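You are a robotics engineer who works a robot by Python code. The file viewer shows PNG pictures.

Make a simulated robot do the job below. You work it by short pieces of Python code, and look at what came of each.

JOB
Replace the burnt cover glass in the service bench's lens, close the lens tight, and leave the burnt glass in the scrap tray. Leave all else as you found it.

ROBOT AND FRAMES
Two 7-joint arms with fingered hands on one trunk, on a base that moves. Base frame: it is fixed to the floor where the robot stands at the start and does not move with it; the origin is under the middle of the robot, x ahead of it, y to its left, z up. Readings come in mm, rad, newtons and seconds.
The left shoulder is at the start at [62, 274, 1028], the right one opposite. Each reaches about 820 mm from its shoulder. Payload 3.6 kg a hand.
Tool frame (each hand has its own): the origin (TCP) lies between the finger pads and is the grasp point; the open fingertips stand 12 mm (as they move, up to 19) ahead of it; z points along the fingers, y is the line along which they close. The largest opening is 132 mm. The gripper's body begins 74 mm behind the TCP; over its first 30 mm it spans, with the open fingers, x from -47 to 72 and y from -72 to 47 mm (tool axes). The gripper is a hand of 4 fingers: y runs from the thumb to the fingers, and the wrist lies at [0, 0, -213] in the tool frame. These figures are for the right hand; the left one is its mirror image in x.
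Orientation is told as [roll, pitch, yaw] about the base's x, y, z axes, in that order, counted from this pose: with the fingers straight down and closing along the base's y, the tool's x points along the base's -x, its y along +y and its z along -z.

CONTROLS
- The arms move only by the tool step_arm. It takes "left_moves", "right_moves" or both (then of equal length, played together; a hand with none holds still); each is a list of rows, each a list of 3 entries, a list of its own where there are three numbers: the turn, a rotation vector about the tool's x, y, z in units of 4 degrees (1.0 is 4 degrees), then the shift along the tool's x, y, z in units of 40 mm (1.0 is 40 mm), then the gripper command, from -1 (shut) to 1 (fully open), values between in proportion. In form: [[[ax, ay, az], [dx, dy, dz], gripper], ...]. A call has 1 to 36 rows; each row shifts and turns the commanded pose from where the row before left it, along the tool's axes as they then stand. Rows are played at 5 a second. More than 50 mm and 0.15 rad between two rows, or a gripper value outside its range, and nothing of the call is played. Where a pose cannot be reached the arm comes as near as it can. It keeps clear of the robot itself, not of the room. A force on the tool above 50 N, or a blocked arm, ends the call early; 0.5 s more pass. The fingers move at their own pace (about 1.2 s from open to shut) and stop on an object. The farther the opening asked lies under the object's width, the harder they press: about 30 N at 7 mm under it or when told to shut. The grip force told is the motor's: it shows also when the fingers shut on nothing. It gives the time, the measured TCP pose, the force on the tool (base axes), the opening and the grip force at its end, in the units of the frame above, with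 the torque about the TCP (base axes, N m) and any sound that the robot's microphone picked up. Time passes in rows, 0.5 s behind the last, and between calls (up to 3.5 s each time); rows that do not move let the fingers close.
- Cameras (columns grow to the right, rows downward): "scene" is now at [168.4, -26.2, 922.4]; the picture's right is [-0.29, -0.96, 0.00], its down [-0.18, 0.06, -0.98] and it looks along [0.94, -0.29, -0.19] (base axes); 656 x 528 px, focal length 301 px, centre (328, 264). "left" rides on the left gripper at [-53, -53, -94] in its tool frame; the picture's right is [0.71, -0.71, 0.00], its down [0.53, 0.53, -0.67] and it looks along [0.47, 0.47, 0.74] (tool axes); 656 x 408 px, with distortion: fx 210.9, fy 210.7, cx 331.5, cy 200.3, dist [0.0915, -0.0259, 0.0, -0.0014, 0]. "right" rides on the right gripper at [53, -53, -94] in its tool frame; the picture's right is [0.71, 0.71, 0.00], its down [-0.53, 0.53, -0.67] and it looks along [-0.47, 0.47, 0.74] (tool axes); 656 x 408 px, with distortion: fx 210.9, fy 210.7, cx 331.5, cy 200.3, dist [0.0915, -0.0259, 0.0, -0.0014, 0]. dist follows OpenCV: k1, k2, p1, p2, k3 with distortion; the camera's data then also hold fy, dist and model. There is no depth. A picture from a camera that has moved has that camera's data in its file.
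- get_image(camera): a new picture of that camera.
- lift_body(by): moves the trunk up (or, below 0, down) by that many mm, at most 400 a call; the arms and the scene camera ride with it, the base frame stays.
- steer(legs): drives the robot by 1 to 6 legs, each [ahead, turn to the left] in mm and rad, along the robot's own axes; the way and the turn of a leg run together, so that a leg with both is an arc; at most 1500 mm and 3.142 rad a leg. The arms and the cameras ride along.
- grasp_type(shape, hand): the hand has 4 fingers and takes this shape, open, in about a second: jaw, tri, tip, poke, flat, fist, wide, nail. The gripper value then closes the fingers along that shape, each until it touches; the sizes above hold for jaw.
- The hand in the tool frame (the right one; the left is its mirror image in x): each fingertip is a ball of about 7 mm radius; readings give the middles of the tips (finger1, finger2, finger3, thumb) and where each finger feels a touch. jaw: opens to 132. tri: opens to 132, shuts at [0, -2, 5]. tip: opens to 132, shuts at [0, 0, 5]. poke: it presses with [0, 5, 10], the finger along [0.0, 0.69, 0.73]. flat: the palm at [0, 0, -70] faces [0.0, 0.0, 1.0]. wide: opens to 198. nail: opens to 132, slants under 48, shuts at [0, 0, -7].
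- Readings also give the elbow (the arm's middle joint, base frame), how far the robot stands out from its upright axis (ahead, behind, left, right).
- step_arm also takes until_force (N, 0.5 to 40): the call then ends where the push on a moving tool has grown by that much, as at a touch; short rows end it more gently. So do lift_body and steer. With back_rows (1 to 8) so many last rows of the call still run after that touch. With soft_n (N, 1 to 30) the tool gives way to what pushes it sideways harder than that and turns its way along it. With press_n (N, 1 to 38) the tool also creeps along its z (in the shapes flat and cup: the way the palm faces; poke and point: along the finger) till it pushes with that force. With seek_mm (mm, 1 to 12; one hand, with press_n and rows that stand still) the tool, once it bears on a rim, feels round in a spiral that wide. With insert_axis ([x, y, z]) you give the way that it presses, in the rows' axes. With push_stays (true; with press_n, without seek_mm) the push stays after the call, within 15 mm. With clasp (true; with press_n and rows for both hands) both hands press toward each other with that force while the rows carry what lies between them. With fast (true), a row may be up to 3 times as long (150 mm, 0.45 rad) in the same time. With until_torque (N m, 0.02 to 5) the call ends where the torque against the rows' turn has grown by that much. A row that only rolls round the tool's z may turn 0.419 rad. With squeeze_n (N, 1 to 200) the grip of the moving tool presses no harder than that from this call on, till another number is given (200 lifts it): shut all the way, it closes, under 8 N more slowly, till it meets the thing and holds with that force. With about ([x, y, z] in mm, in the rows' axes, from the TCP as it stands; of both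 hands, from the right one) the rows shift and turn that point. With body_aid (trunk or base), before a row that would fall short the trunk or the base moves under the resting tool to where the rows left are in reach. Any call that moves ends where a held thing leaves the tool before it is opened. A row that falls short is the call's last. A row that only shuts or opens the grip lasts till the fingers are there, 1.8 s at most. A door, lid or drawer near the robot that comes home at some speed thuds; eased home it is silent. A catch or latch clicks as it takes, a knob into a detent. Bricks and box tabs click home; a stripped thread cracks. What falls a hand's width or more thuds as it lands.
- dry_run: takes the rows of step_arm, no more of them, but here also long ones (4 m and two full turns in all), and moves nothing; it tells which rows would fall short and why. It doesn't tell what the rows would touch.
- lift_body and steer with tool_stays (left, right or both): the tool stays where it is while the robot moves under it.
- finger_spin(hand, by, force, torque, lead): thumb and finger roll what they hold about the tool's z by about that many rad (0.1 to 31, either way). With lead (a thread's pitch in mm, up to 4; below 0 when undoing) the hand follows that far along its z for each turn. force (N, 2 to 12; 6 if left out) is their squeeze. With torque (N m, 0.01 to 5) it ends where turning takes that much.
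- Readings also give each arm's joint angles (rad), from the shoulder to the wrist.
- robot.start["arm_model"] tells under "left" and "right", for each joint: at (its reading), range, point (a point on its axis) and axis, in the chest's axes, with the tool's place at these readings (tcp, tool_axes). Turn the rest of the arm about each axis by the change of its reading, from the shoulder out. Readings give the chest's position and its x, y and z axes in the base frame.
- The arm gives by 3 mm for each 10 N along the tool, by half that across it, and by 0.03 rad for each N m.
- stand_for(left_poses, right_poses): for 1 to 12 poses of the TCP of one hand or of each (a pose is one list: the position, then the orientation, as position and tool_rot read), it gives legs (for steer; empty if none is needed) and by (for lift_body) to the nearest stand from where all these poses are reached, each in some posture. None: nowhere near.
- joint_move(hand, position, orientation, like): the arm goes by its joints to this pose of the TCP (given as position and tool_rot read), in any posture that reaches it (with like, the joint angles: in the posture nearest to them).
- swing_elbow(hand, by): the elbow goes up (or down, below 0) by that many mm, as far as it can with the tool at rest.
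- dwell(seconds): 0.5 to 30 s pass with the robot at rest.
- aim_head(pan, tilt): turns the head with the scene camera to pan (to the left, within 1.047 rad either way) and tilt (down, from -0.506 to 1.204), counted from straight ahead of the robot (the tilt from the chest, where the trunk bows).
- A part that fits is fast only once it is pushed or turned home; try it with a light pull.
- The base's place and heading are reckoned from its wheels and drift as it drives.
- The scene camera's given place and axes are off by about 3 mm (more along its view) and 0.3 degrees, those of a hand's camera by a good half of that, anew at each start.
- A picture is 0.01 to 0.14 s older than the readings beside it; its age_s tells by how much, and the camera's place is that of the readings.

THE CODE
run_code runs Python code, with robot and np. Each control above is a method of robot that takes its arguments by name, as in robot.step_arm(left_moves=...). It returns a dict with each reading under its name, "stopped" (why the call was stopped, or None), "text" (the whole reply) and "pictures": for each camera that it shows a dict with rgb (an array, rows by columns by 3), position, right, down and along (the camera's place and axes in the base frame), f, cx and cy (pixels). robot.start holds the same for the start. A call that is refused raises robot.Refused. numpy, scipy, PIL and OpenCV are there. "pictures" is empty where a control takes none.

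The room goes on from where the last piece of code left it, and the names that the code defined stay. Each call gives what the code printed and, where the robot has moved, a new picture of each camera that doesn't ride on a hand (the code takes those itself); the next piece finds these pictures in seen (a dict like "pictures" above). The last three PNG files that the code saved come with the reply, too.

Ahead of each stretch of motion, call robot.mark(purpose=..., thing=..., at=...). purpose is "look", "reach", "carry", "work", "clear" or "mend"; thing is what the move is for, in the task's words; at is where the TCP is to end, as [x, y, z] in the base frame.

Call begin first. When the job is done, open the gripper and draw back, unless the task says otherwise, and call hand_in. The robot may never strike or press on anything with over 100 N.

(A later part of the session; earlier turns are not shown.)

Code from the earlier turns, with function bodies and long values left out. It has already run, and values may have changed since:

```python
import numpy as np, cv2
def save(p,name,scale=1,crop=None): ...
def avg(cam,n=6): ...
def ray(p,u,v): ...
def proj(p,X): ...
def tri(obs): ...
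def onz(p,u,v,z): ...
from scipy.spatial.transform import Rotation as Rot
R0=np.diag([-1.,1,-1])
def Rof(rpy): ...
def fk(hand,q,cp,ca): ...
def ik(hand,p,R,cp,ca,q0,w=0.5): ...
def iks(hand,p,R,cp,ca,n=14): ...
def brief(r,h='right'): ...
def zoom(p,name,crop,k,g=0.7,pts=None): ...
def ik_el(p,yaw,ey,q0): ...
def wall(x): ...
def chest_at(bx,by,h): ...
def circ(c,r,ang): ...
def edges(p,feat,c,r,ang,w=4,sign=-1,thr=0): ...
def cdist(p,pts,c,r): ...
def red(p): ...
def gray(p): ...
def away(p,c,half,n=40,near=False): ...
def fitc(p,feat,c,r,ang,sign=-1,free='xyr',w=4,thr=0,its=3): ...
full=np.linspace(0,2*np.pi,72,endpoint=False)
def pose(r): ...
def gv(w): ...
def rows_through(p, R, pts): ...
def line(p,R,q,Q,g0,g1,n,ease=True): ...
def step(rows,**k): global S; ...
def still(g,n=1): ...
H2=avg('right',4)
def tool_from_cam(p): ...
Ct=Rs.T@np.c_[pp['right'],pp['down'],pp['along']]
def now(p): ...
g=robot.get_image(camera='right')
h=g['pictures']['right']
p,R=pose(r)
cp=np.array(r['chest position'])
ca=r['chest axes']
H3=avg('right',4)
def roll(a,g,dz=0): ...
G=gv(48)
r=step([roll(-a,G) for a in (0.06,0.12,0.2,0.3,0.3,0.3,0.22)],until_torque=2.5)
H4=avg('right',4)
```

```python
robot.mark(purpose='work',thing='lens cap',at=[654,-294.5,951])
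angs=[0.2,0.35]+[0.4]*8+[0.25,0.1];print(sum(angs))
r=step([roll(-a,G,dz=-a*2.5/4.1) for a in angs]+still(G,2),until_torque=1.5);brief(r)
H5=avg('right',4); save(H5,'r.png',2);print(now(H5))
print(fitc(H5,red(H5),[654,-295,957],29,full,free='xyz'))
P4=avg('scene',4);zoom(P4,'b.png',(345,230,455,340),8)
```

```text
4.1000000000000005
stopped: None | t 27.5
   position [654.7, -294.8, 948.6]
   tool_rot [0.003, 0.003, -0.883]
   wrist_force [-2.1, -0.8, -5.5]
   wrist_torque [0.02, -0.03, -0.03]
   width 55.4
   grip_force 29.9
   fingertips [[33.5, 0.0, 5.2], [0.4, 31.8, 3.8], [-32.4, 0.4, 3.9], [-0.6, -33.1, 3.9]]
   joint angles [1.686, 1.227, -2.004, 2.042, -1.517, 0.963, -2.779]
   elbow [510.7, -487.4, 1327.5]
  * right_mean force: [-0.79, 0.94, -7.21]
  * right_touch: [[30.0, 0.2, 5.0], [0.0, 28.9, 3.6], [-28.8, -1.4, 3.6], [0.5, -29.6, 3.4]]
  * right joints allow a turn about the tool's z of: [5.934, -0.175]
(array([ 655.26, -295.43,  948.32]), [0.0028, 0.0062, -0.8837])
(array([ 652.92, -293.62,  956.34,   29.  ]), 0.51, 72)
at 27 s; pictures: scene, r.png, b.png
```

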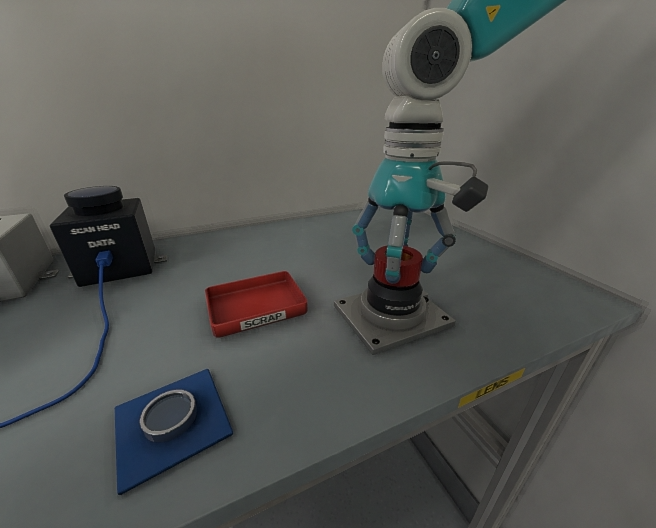

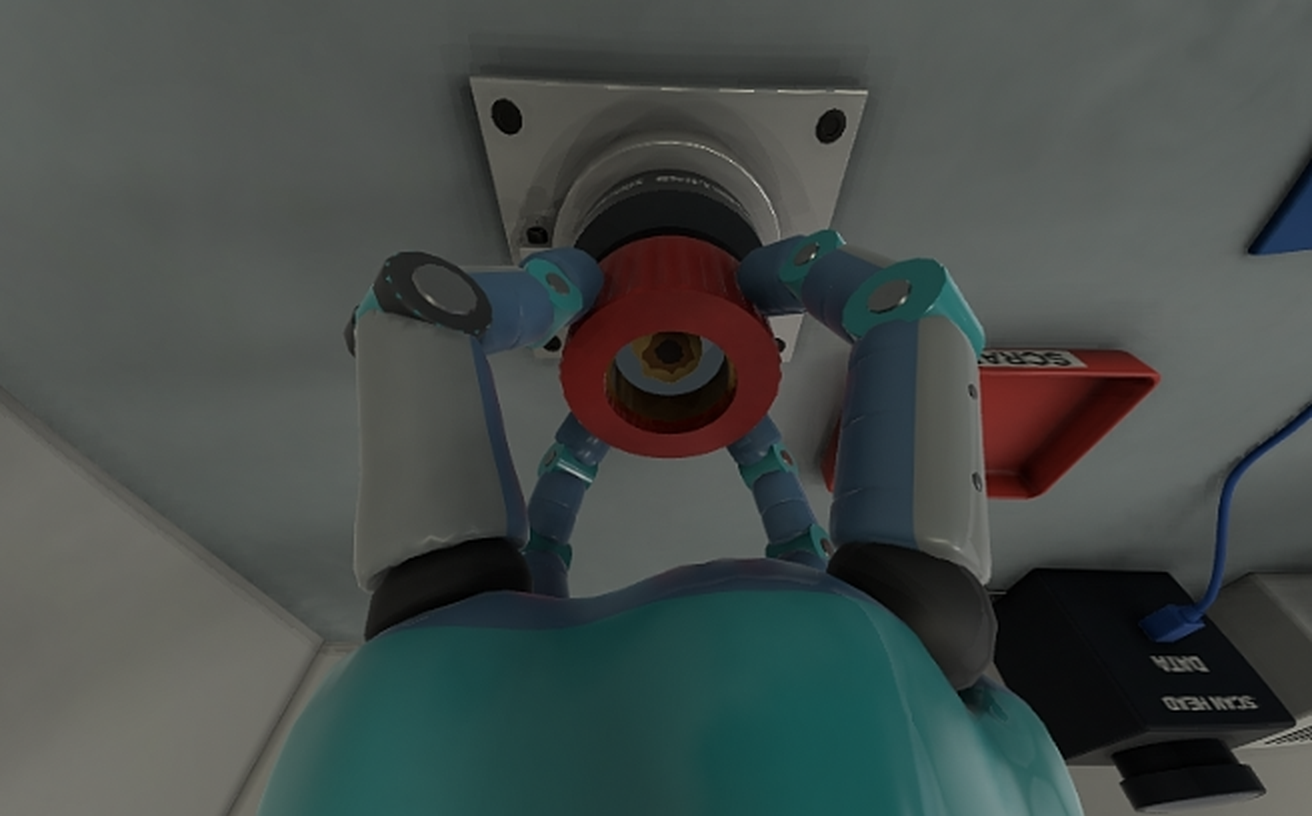

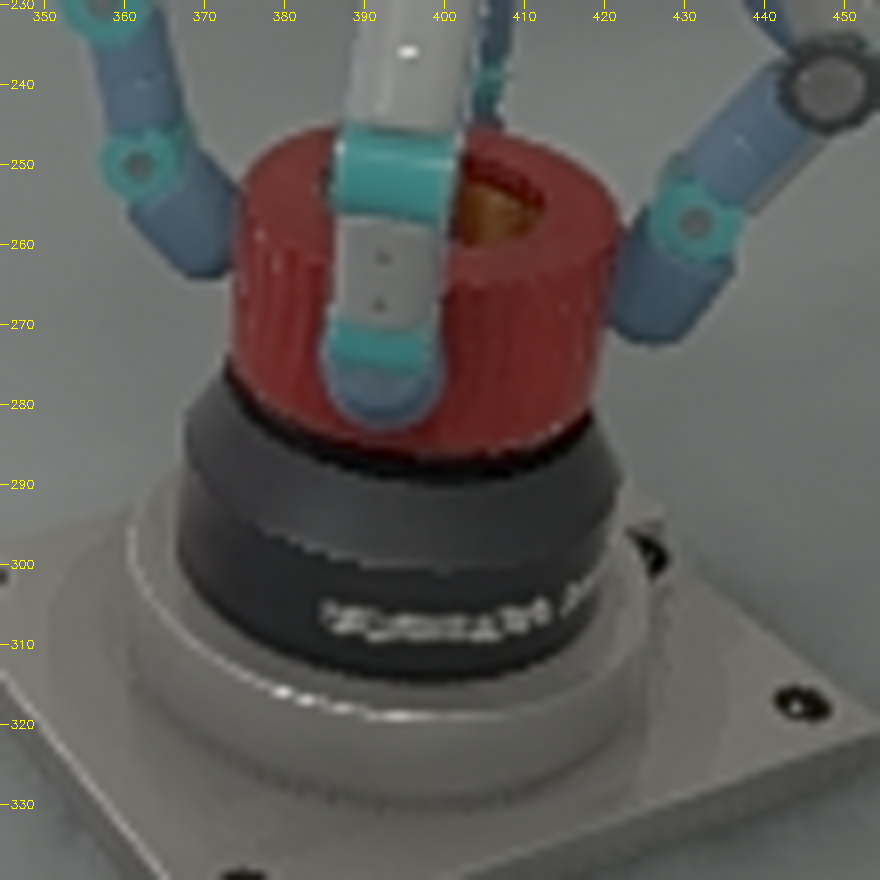

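```python
def prof(total,mx=0.41):
    n=int(np.ceil((total-0.7)/mx));m=(total-0.7)/n
    return [0.12,0.28]+[m]*n+[0.3] if m>0.25 else [total/(n+2)]*(n+2)
robot.mark(purpose='work',thing='lens cap',at=[654.5,-294.5,948])
O=gv(72)
angs=prof(5.65)
r=step(still(O,1)+[roll(a,O,dz=a*2.5/5.65) for a in angs]+still(G,1));brief(r)
r=step([roll(-a,G,dz=-a*2.8/5.65) for a in angs]+still(G,2),until_torque=1.5);brief(r)
H6=avg('right',4); save(H6,'r.png',2);print(now(H6))
print(fitc(H6,red(H6),[654,-295,957],29,full,free='xyz'))
P4=avg('scene',4);zoom(P4,'b.png',(345,230,455,340),8)
```

```text
stopped: None | t 34.2
   position [654.8, -293.8, 950.2]
   tool_rot [0.0, 0.0, -0.252]
   wrist_force [-0.9, 0.3, 0.6]
   wrist_torque [0.0, -0.03, 0.03]
   width 55.0
   grip_force 29.3
   fingertips [[32.0, 0.0, 4.3], [0.4, 31.8, 3.8], [-32.1, 0.3, 4.3], [-0.6, -33.1, 3.9]]
   joint angles [1.806, 1.18, -2.161, 2.042, -1.464, 0.869, 2.869]
   elbow [516.1, -471.8, 1348.8]
  * right_touch: [[29.3, 0.1, 4.2], [0.3, 27.2, 3.7], [-28.6, -0.7, 4.2], [0.2, -29.8, 4.1]]
  * right joints allow a turn about the tool's z of: [0.175, -5.76]
stopped: None | t 38.0
   position [654.2, -294.8, 950.3]
   tool_rot [0.004, 0.004, -0.88]
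   wrist_force [-1.3, -0.5, -2.1]
   wrist_torque [-0.03, -0.01, -0.03]
   width 54.9
   grip_force 29.9
   fingertips [[32.2, 0.5, 4.4], [0.4, 31.8, 3.8], [-32.1, 0.3, 4.3], [-0.6, -33.1, 3.9]]
   joint angles [1.672, 1.227, -1.988, 2.042, -1.524, 0.969, -2.777]
   elbow [512.1, -488.5, 1326.9]
  * right_mean force: [-1.11, -0.48, -3.08]
  * right_touch: [[29.1, -0.3, 3.5], [0.5, 28.4, 4.7], [-29.8, -0.6, 4.3], [0.6, -29.4, 3.9]]
  * right joints allow a turn about the tool's z of: [5.934, -0.175]
(array([ 655.13, -294.32,  949.78]), [0.003, 0.0072, -0.8809])
(array([ 653.62, -293.45,  957.15,   29.  ]), 0.47, 72)
at 38 s; pictures: scene, r.png, b.png
```

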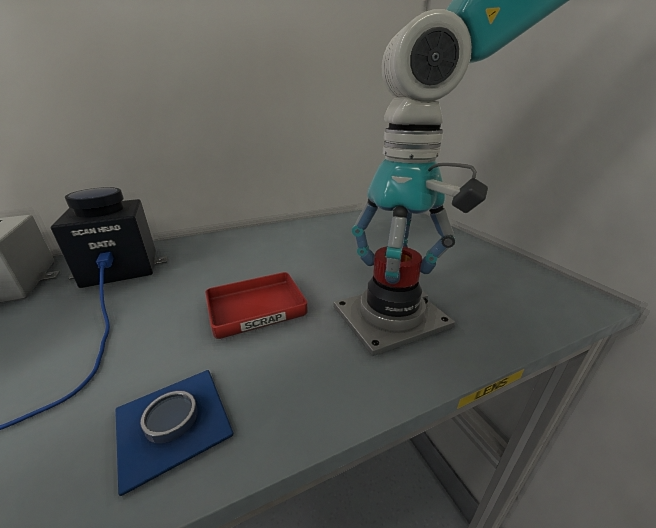

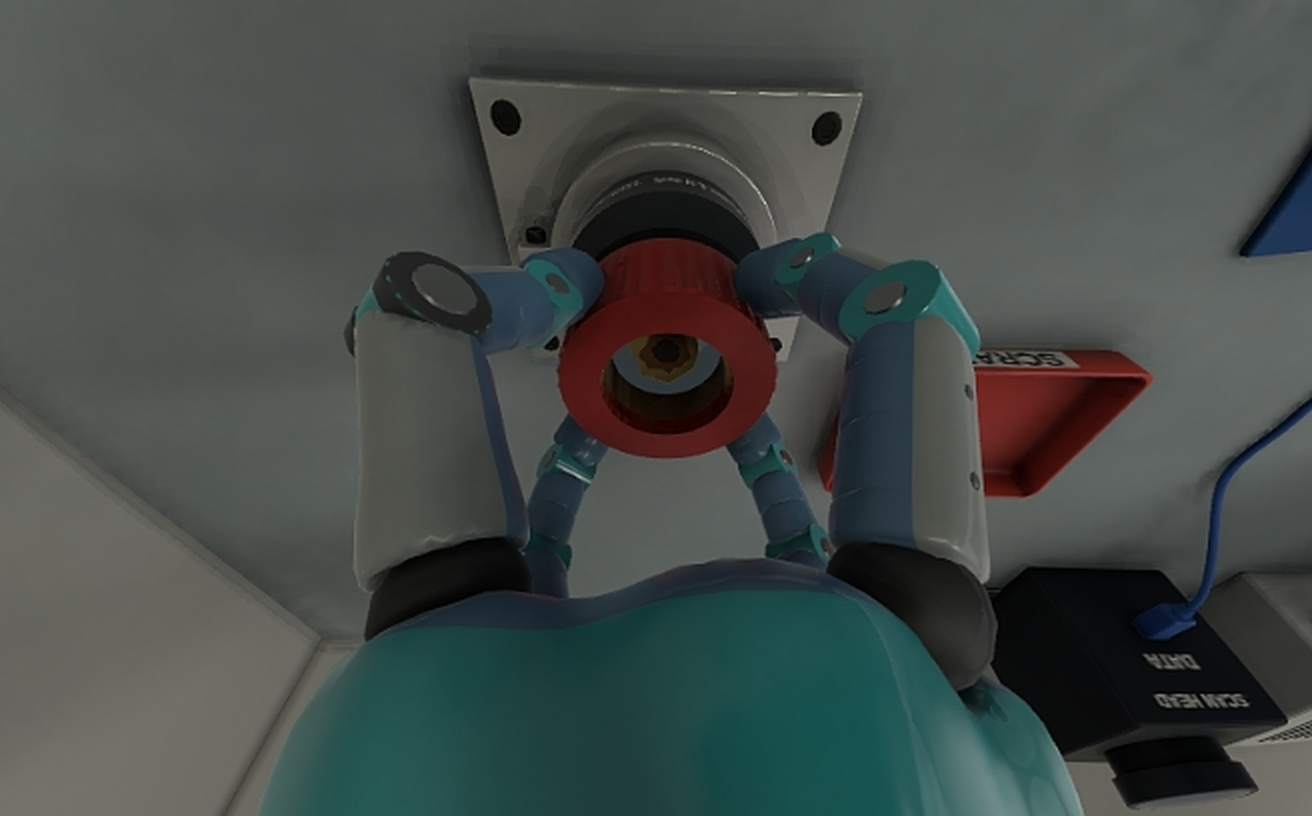

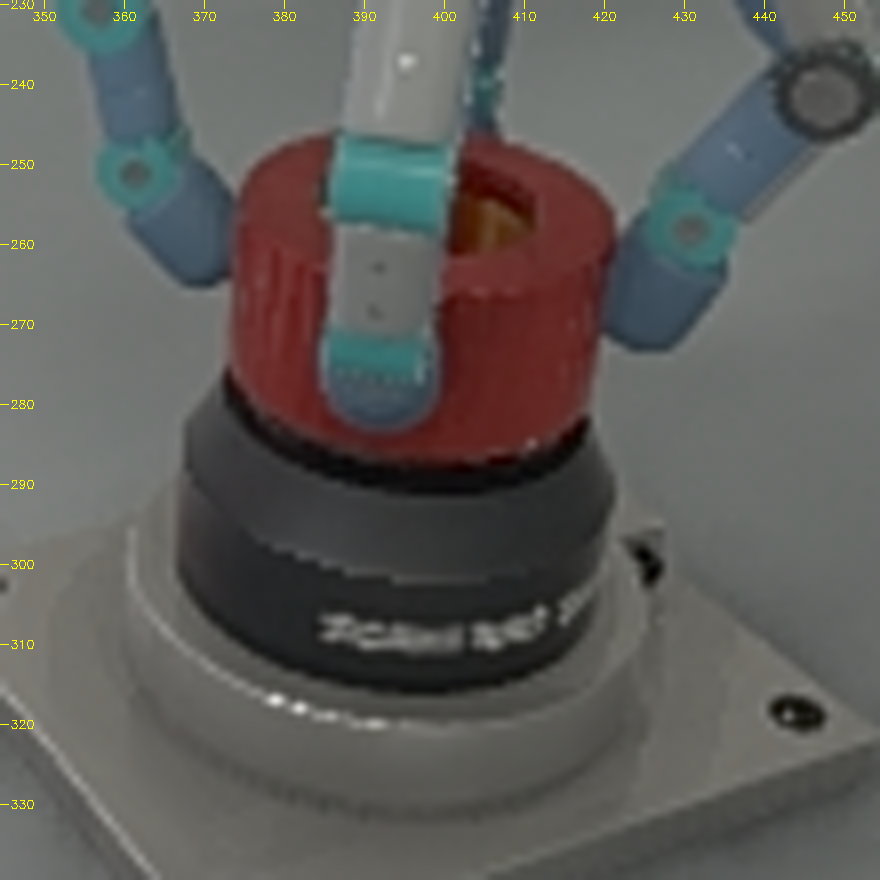

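```python
robot.mark(purpose='carry',thing='lens cap',at=[654.5,-294.5,990])
def dzrow(dz,g): return [[0,0,0],[0,0,float(-dz/40)],float(g)]
r=step([dzrow(d,G) for d in (1.5,1.5,2,3,4,4,5,5,5,5,4)],until_force=6);brief(r)
H7=avg('right',4); save(H7,'r.png',2);print(now(H7))
P4=avg('scene',4);zoom(P4,'b.png',(345,200,455,340),7)
```

```text
stopped: stopped in row 3 (right hand): the force on the tool changed by as much as was asked; the commanded pose now lies on the row's line, as far along as the tool got | t 39.1
   position [654.2, -294.8, 950.1]
   tool_rot [0.005, 0.004, -0.881]
   wrist_force [-0.3, 0.4, 0.4]
   wrist_torque [0.04, -0.03, 0.01]
   width 54.8
   grip_force 28.8
   fingertips [[32.3, 0.0, 4.0], [0.4, 31.8, 3.8], [-32.1, 0.3, 4.3], [-0.6, -33.1, 3.9]]
   joint angles [1.67, 1.229, -1.986, 2.044, -1.525, 0.97, -2.775]
   elbow [512.1, -488.5, 1326.9]
  * right_touch: [[28.6, -0.4, 4.0], [-0.5, 28.8, 3.8], [-29.1, 0.1, 3.7], [-0.2, -30.0, 3.3]]
  * right joints allow a turn about the tool's z of: [5.76, -0.175]
  * stopped in row 3 (right hand): the force on the tool changed by as much as was asked; the commanded pose now lies on the row's line, as far along as the tool got
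(array([ 655.35, -294.83,  948.8 ]), [0.0023, 0.0043, -0.883])
at 39 s; pictures: scene, r.png, b.png
```

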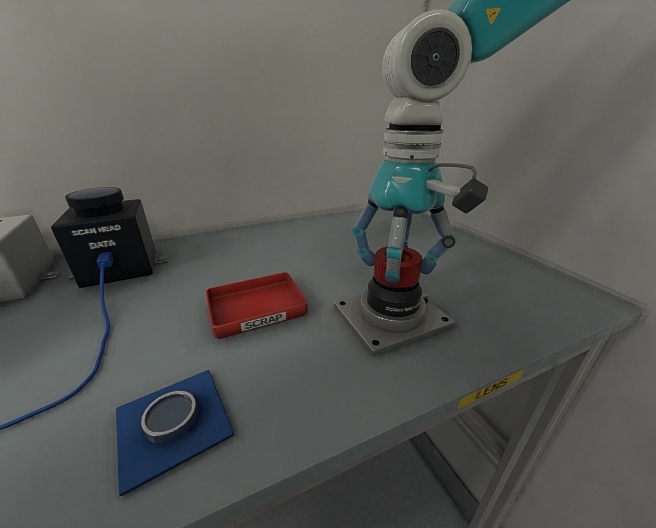

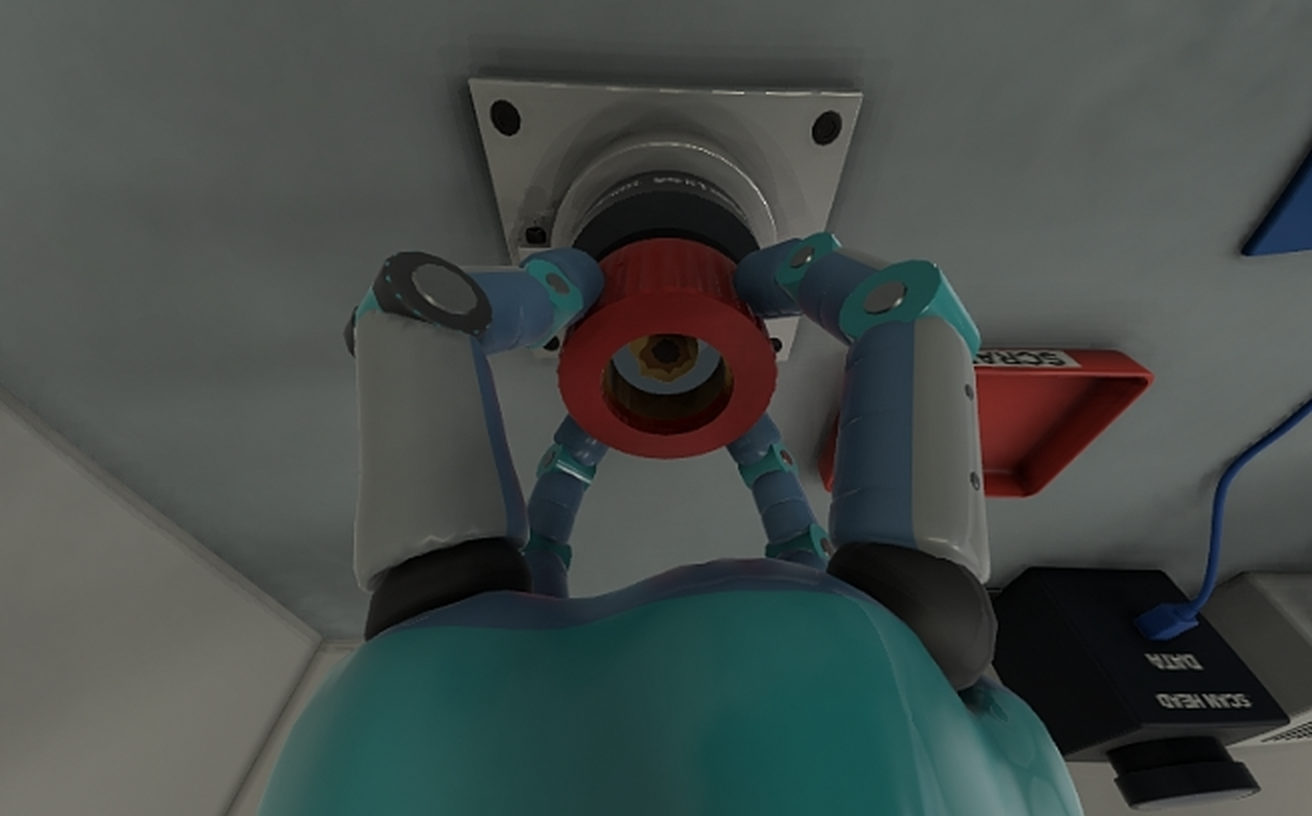

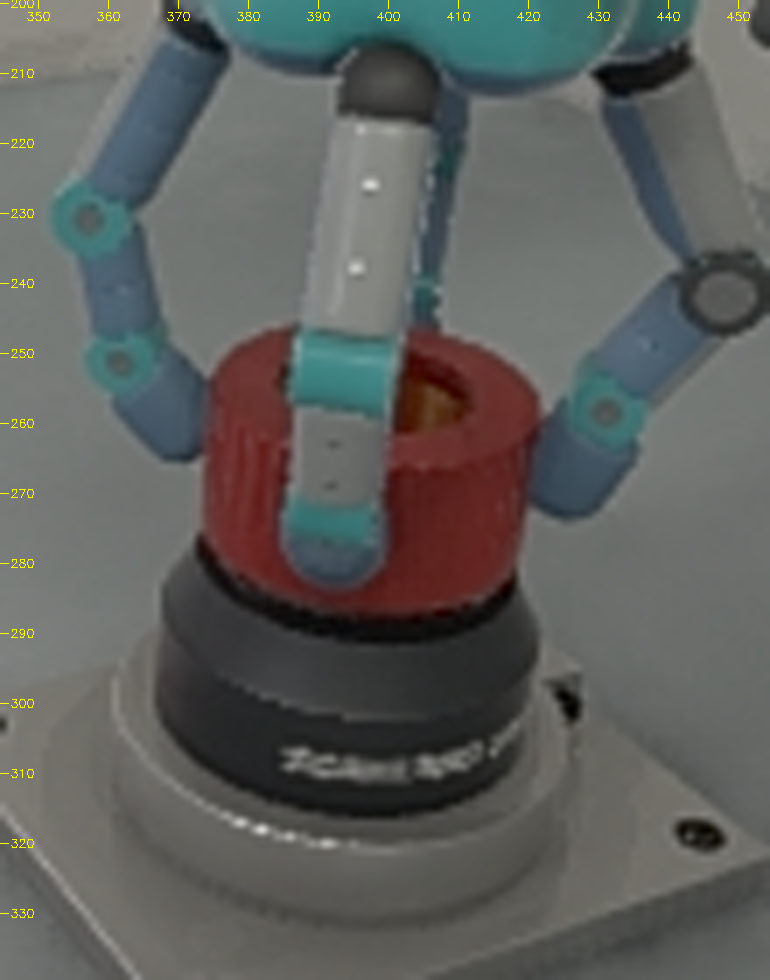

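```python
robot.mark(purpose='work',thing='lens cap',at=[654.5,-294.5,950])
r=step(still(O,1)+[roll(a,O,dz=a*2.0/5.65) for a in angs]+still(G,1));brief(r)
r=step([roll(-a,G,dz=-a*4.0/5.65) for a in angs]+still(G,2),until_torque=1.5);brief(r)
H8=avg('right',4); save(H8,'r.png',2);print(now(H8))
print(fitc(H8,red(H8),[654,-295,958],29,full,free='xyz'))
P4=avg('scene',4);zoom(P4,'b.png',(345,230,455,340),8)
```

```text
stopped: None | t 44.7
   position [655.7, -294.0, 947.7]
   tool_rot [0.002, -0.001, -0.248]
   wrist_force [1.6, 1.3, 0.3]
   wrist_torque [-0.03, -0.02, 0.05]
   width 55.5
   grip_force 30.1
   fingertips [[34.1, 0.5, 4.6], [0.4, 31.8, 3.8], [-31.4, 0.1, 4.0], [0.7, -32.9, 4.9]]
   joint angles [1.765, 1.192, -2.115, 2.037, -1.487, 0.892, 2.871]
   elbow [520.6, -471.5, 1343.1]
  * right_touch: [[31.3, -1.4, 5.4], [1.4, 28.5, 4.4], [-27.9, -0.9, 3.9], [0.7, -30.9, 5.5]]
  * right joints allow a turn about the tool's z of: [0.175, -5.76]
stopped: None | t 48.8
   position [655.6, -294.7, 949.8]
   tool_rot [0.002, 0.002, -0.879]
   wrist_force [3.7, -0.5, -7.5]
   wrist_torque [-0.02, -0.05, -0.07]
   width 55.5
   grip_force 30.2
   fingertips [[34.1, 0.5, 4.6], [0.4, 31.8, 3.8], [-31.4, 0.1, 4.0], [0.7, -32.9, 4.9]]
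   joint angles [1.667, 1.232, -1.979, 2.046, -1.529, 0.977, -2.775]
   elbow [509.8, -486.3, 1322.9]
  * right_mean force: [3.68, -0.72, -7.9]
  * right_touch: [[31.1, -1.6, 5.1], [0.7, 29.4, 4.2], [-28.4, -1.0, 4.3], [1.0, -30.9, 4.8]]
  * right joints allow a turn about the tool's z of: [5.76, -0.175]
(array([ 656.73, -293.62,  947.32]), [0.0045, 0.0041, -0.8804])
(array([ 653.91, -292.04,  956.89,   29.  ]), 0.41, 72)
at 49 s; pictures: scene, r.png, b.png
```

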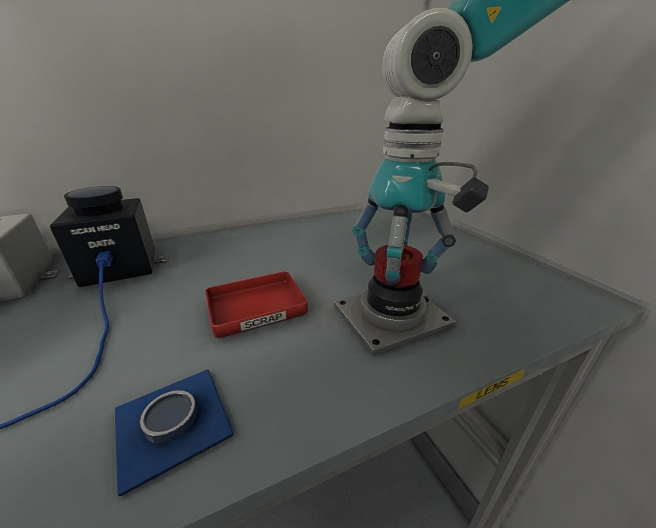

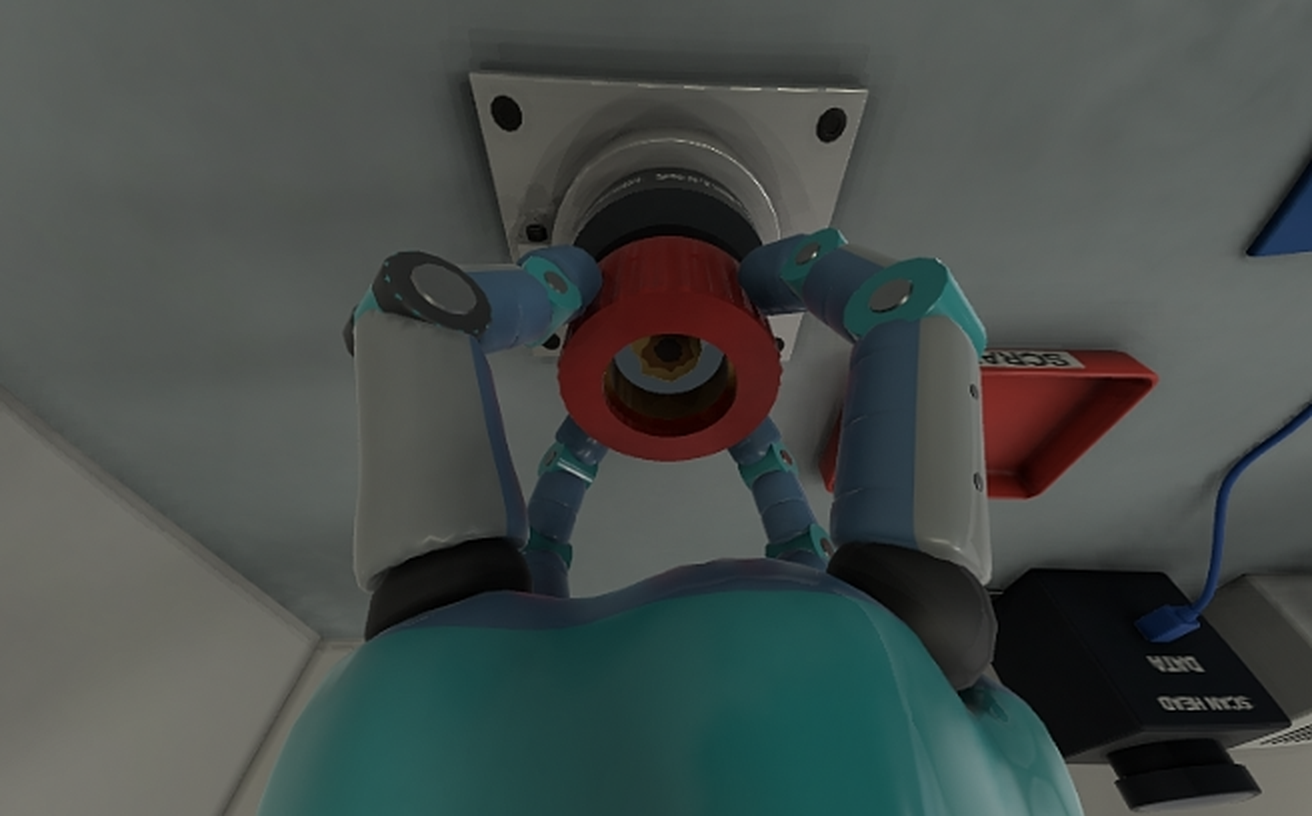

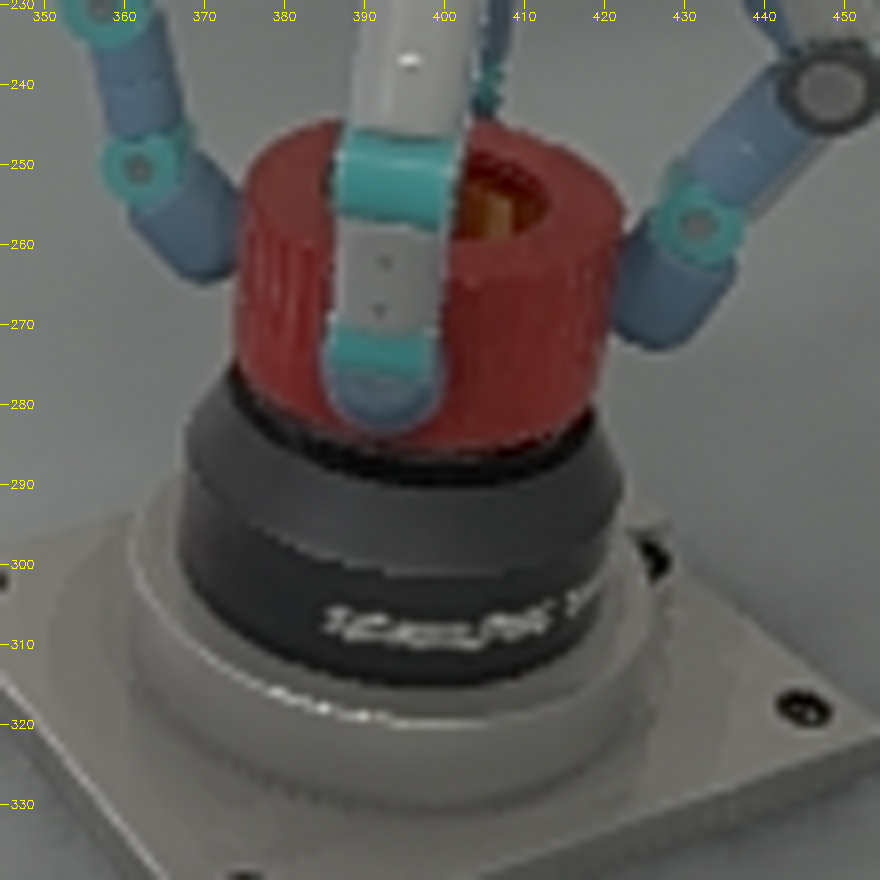

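```python
robot.mark(purpose='work',thing='lens cap',at=[654.5,-294.5,951])
def shiftrows(rows,dbase,Rstart):
    # spread a base-frame xy shift over the roll rows
    R=Rstart.copy();idx=[i for i,w in enumerate(rows) if abs(w[0][2])>0];out=[]
    for i,w in enumerate(rows):
        d=np.array(w[1])
        if i in idx: d=d+R.T@np.array(dbase)/len(idx)/40
        out.append([w[0],[float(x) for x in d],w[2]]);R=R@Rot.from_rotvec(np.array(w[0])*np.radians(4)).as_matrix()
    return out
r=step(still(O,1)+[roll(a,O,dz=a*3.0/5.65) for a in angs]+still(G,1));brief(r)
r=step([roll(-a,G,dz=-a*3.5/5.65) for a in angs]+still(G,2),until_torque=1.5);brief(r)
H9=avg('right',4); save(H9,'r.png',2);print(now(H9))
print(fitc(H9,red(H9),[654,-295,959],29,full,free='xyz'))
P4=avg('scene',4);zoom(P4,'b.png',(345,230,455,340),8)
```

```text
stopped: None | t 55.5
   position [654.8, -294.9, 949.2]
   tool_rot [0.0, -0.005, -0.252]
   wrist_force [0.2, -1.1, 0.4]
   wrist_torque [0.06, -0.01, -0.04]
   width 54.0
   grip_force 26.1
   fingertips [[33.0, 0.4, 5.6], [0.6, 32.7, 4.8], [-31.4, 0.1, 4.0], [-0.5, -33.4, 3.7]]
   joint angles [1.744, 1.199, -2.089, 2.042, -1.506, 0.909, 2.883]
   elbow [517.2, -477.4, 1339.0]
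  * right_touch: [[30.4, 0.5, 5.1], [-0.1, 28.9, 4.9], [-29.5, 0.2, 4.0], [-0.2, -28.4, 4.6]]
  * right joints allow a turn about the tool's z of: [0.175, -5.76]
stopped: None | t 59.6
   position [656.3, -294.1, 952.0]
   tool_rot [-0.003, 0.003, -0.882]
   wrist_force [-0.5, -0.7, -0.9]
   wrist_torque [-0.01, -0.02, -0.02]
   width 54.0
   grip_force 26.5
   fingertips [[33.0, 0.4, 5.6], [0.6, 32.7, 4.8], [-31.4, 0.1, 4.0], [-0.5, -33.4, 3.7]]
   joint angles [1.674, 1.234, -1.974, 2.042, -1.513, 0.99, -2.78]
   elbow [510.5, -488.3, 1325.4]
  * right_mean force: [-0.29, -0.09, -0.41]
  * right_touch: [[29.5, 0.0, 5.6], [0.2, 29.3, 4.6], [-28.6, -0.3, 3.9], [0.1, -28.5, 5.2]]
  * right joints allow a turn about the tool's z of: [5.76, -0.175]
(array([ 656.21, -294.14,  950.86]), [-0.0019, 0.0044, -0.8852])
(array([ 654.82, -292.6 ,  960.36,   29.  ]), 0.45, 72)
at 60 s; pictures: scene, r.png, b.png
```

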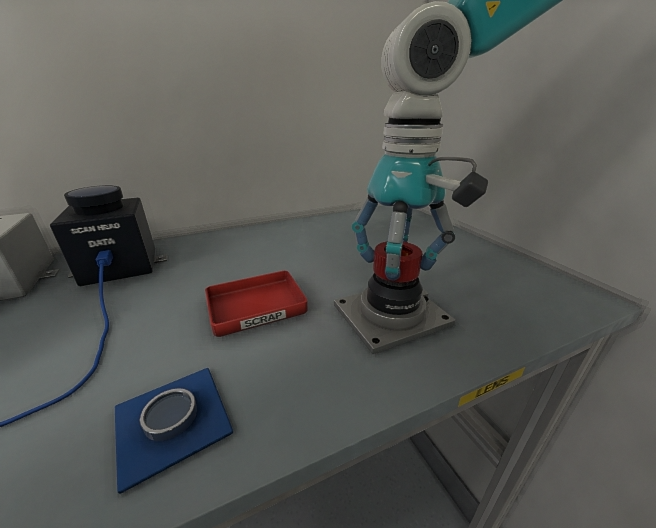

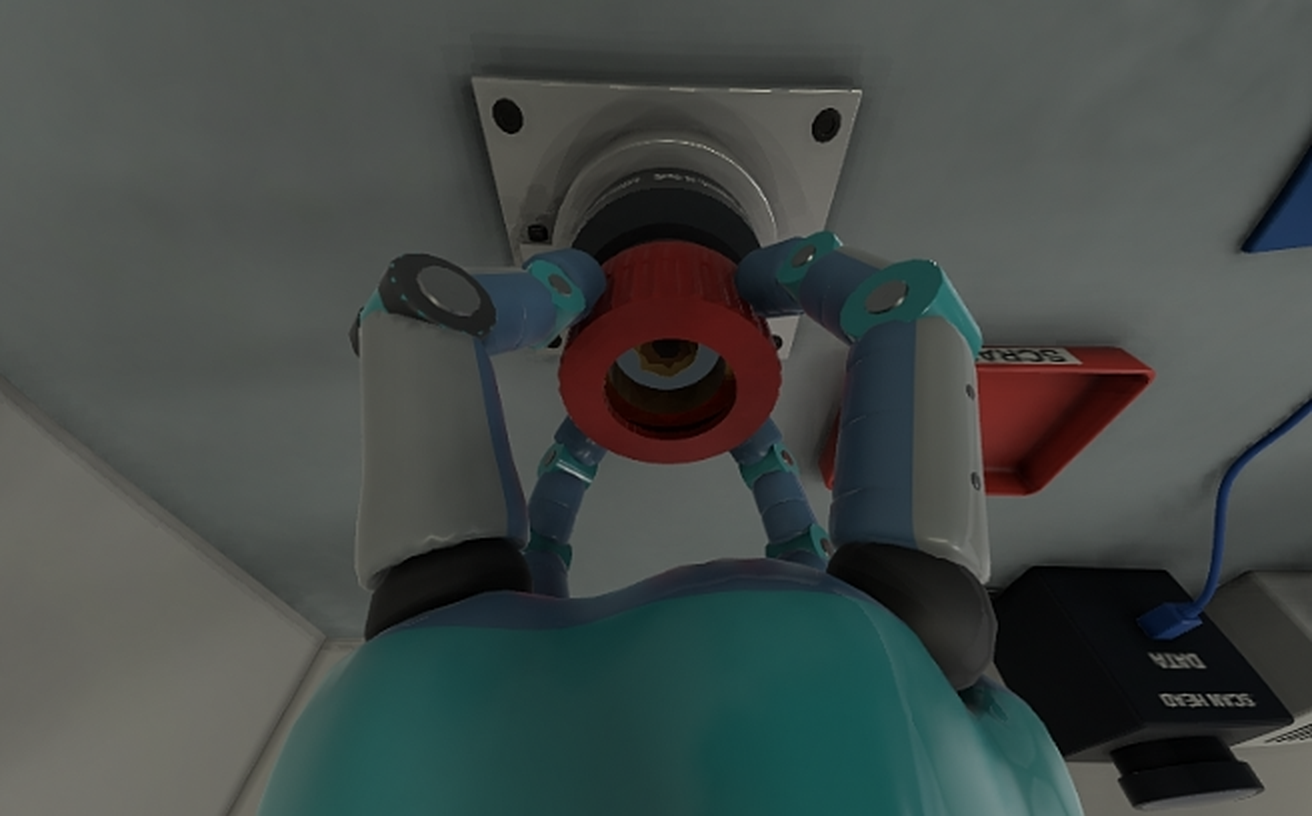

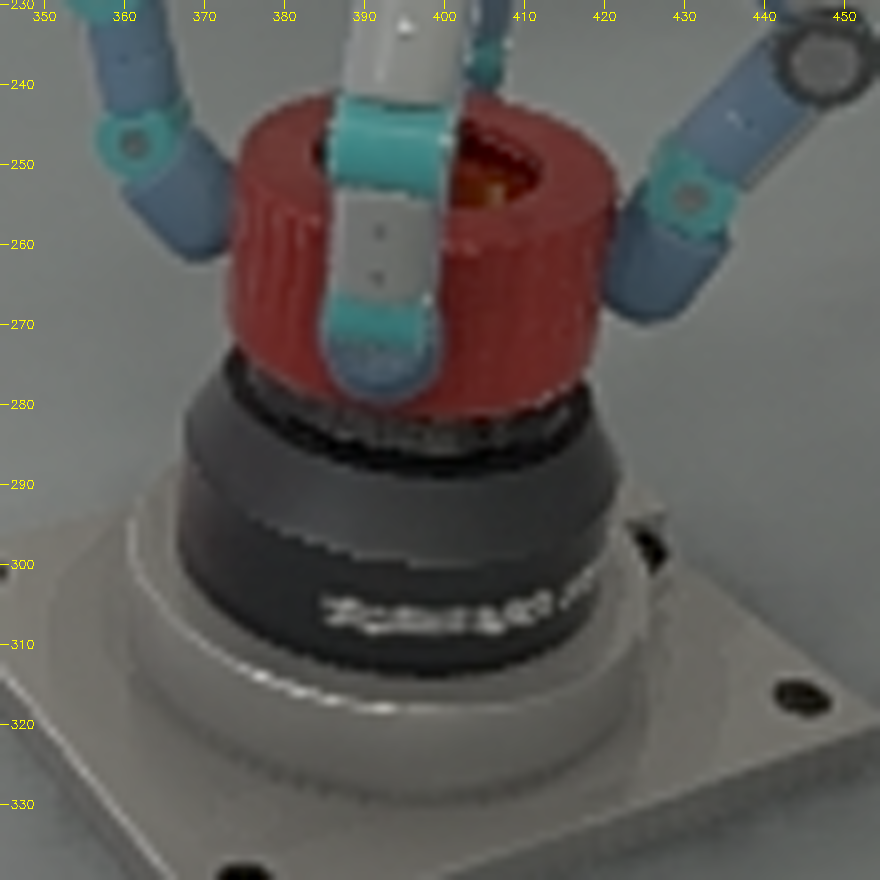

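```python
robot.mark(purpose='carry',thing='lens cap',at=[655.5,-294.3,1000])
r=step([dzrow(d,G) for d in (2,4,5,5,5,5,5,5,5,5)],until_force=5);brief(r)
H10=avg('right',4); save(H10,'r.png',2);print(now(H10))
P5=avg('scene',6);zoom(P5,'b.png',(345,195,455,340),7)
```

```text
stopped: None | t 62.1
   position [653.5, -293.4, 999.7]
   tool_rot [-0.002, 0.003, -0.882]
   wrist_force [0.5, 0.2, 0.5]
   wrist_torque [-0.03, -0.01, -0.03]
   width 54.0
   grip_force 26.0
   fingertips [[33.0, 0.4, 5.6], [0.6, 32.7, 4.8], [-31.4, 0.1, 4.0], [-0.5, -33.4, 3.7]]
   joint angles [1.756, 1.3, -1.922, 2.075, -1.421, 1.087, -2.819]
   elbow [491.7, -498.5, 1346.4]
  * right_touch: [[30.2, 0.4, 5.5], [-0.1, 29.1, 4.5], [-29.2, 0.0, 4.3], [0.3, -29.8, 4.1]]
  * right joints allow a turn about the tool's z of: [5.934, -0.175]
(array([ 655.69, -294.33,  998.73]), [-0.001, 0.004, -0.8867])
at 62 s; pictures: scene, r.png, b.png
```

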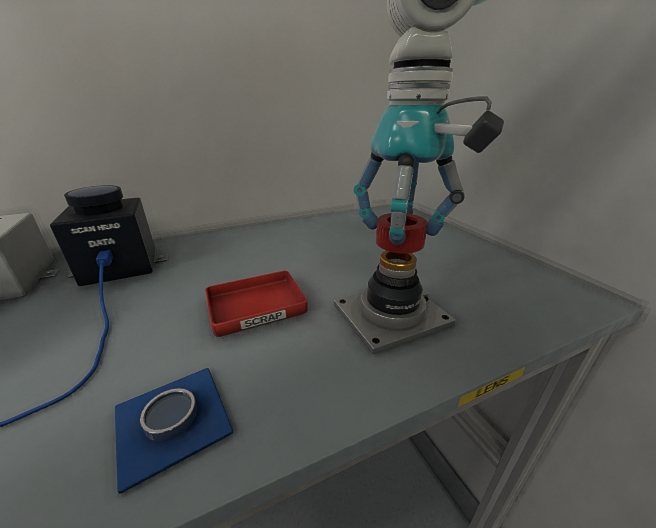

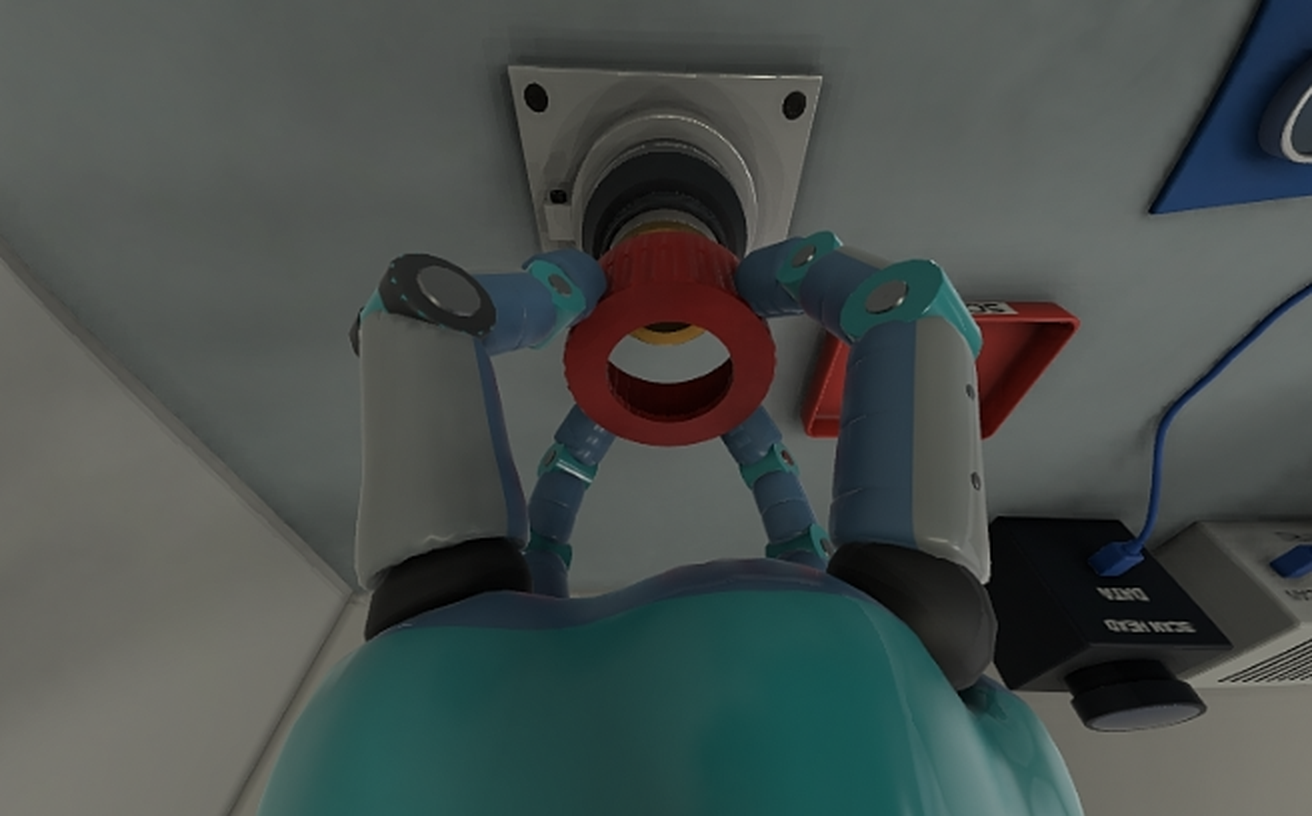

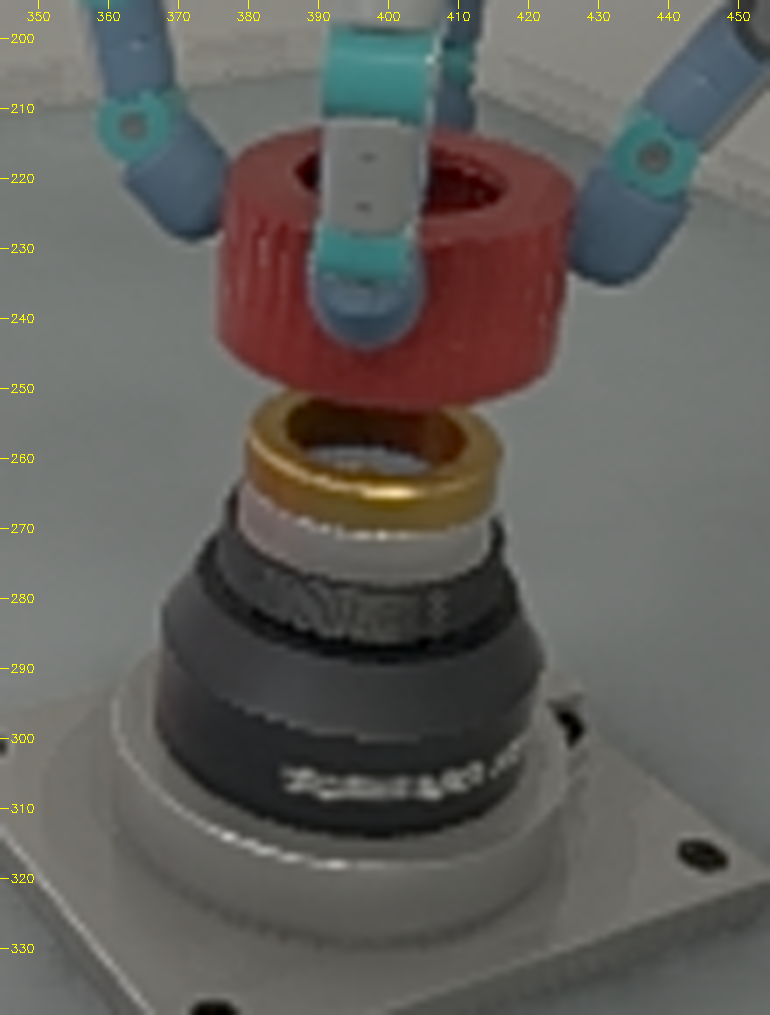

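```python
def tcam(p):
    q=dict(p);q['position']=np.array([53.,-53,-94])*[-1,1,-1]
    C=R0@Ct;q['right'],q['down'],q['along']=C[:,0],C[:,1],C[:,2];return q
# frame: TCP origin, axes as base at yaw 0 (z up)
for n,H in (('H3',H3),('H4',H4),('H5',H5),('H6',H6),('H8',H8),('H9',H9),('H10',H10)):
    T=tcam(H);print(n,fitc(T,red(T),[-2,-1,8 if n!='H10' else 3],29,full,free='xyz'))
Hn=avg('right',3);T=tcam(Hn);print(fitc(T,red(T),[-2,-1,3],29,full,free='xyz'))
zoom(H10,'a.png',(260,100,410,240),7)
```

```text
H3 (array([-2.47,  0.02,  7.59, 29.  ]), 0.44, 72)
H4 (array([-2.25,  0.22,  7.46, 29.  ]), 0.26, 72)
H5 (array([-2.78, -0.36,  7.43, 29.  ]), 0.53, 72)
H6 (array([-1.54, -0.26,  6.78, 29.  ]), 0.52, 72)
H8 (array([-2.73, -0.59,  8.73, 29.  ]), 0.54, 72)
H9 (array([-1.9 ,  0.31,  8.85, 29.  ]), 0.51, 72)
H10 (array([-2.1 ,  0.13,  1.64, 29.  ]), 0.5, 72)
(array([-1.99,  0.25,  1.53, 29.  ]), 0.53, 71)
at 62 s; pictures: a.png
```

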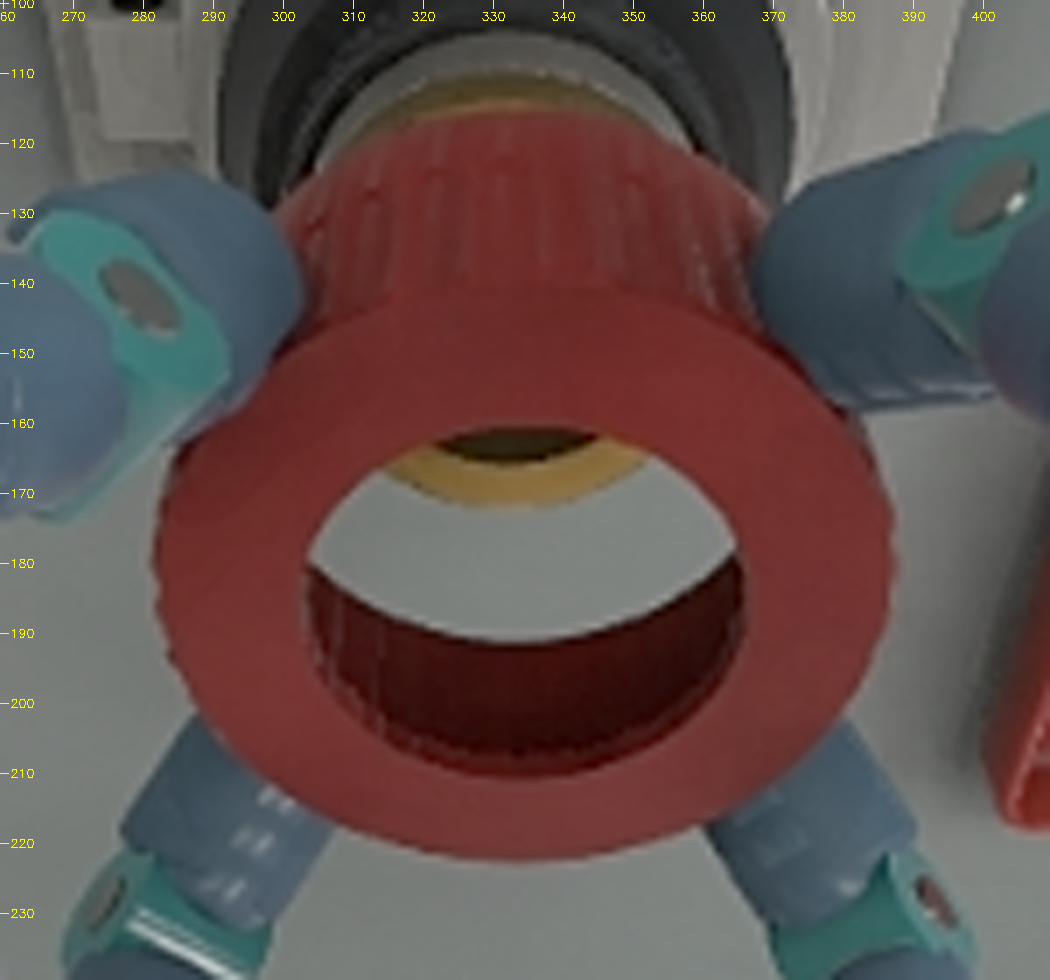

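```python
r=robot.dwell(seconds=0.5);S=r;brief(r)
Hn=avg('right',3);T=tcam(Hn);print(fitc(T,red(T),[-2,-1,2],29,full,free='xyz'))
```

```text
stopped: None | t 62.6
   position [653.5, -293.5, 999.5]
   tool_rot [-0.003, 0.003, -0.882]
   wrist_force [-0.6, 0.6, -0.6]
   wrist_torque [0.01, 0.04, 0.03]
   width 54.0
   grip_force 26.3
   fingertips [[33.0, 0.4, 5.6], [0.6, 32.7, 4.8], [-31.4, 0.1, 4.0], [-0.5, -33.4, 3.7]]
   joint angles [1.754, 1.3, -1.922, 2.075, -1.421, 1.087, -2.819]
   elbow [491.7, -498.5, 1346.4]
  * right_mean force: [0.27, 0.22, -0.15]
  * right_touch: [[29.8, -0.3, 5.2], [-0.6, 28.3, 4.3], [-28.8, -0.7, 4.5], [-0.5, -29.3, 4.1]]
(array([-2.02,  0.21,  1.56, 29.  ]), 0.49, 71)
at 63 s; pictures: scene
```

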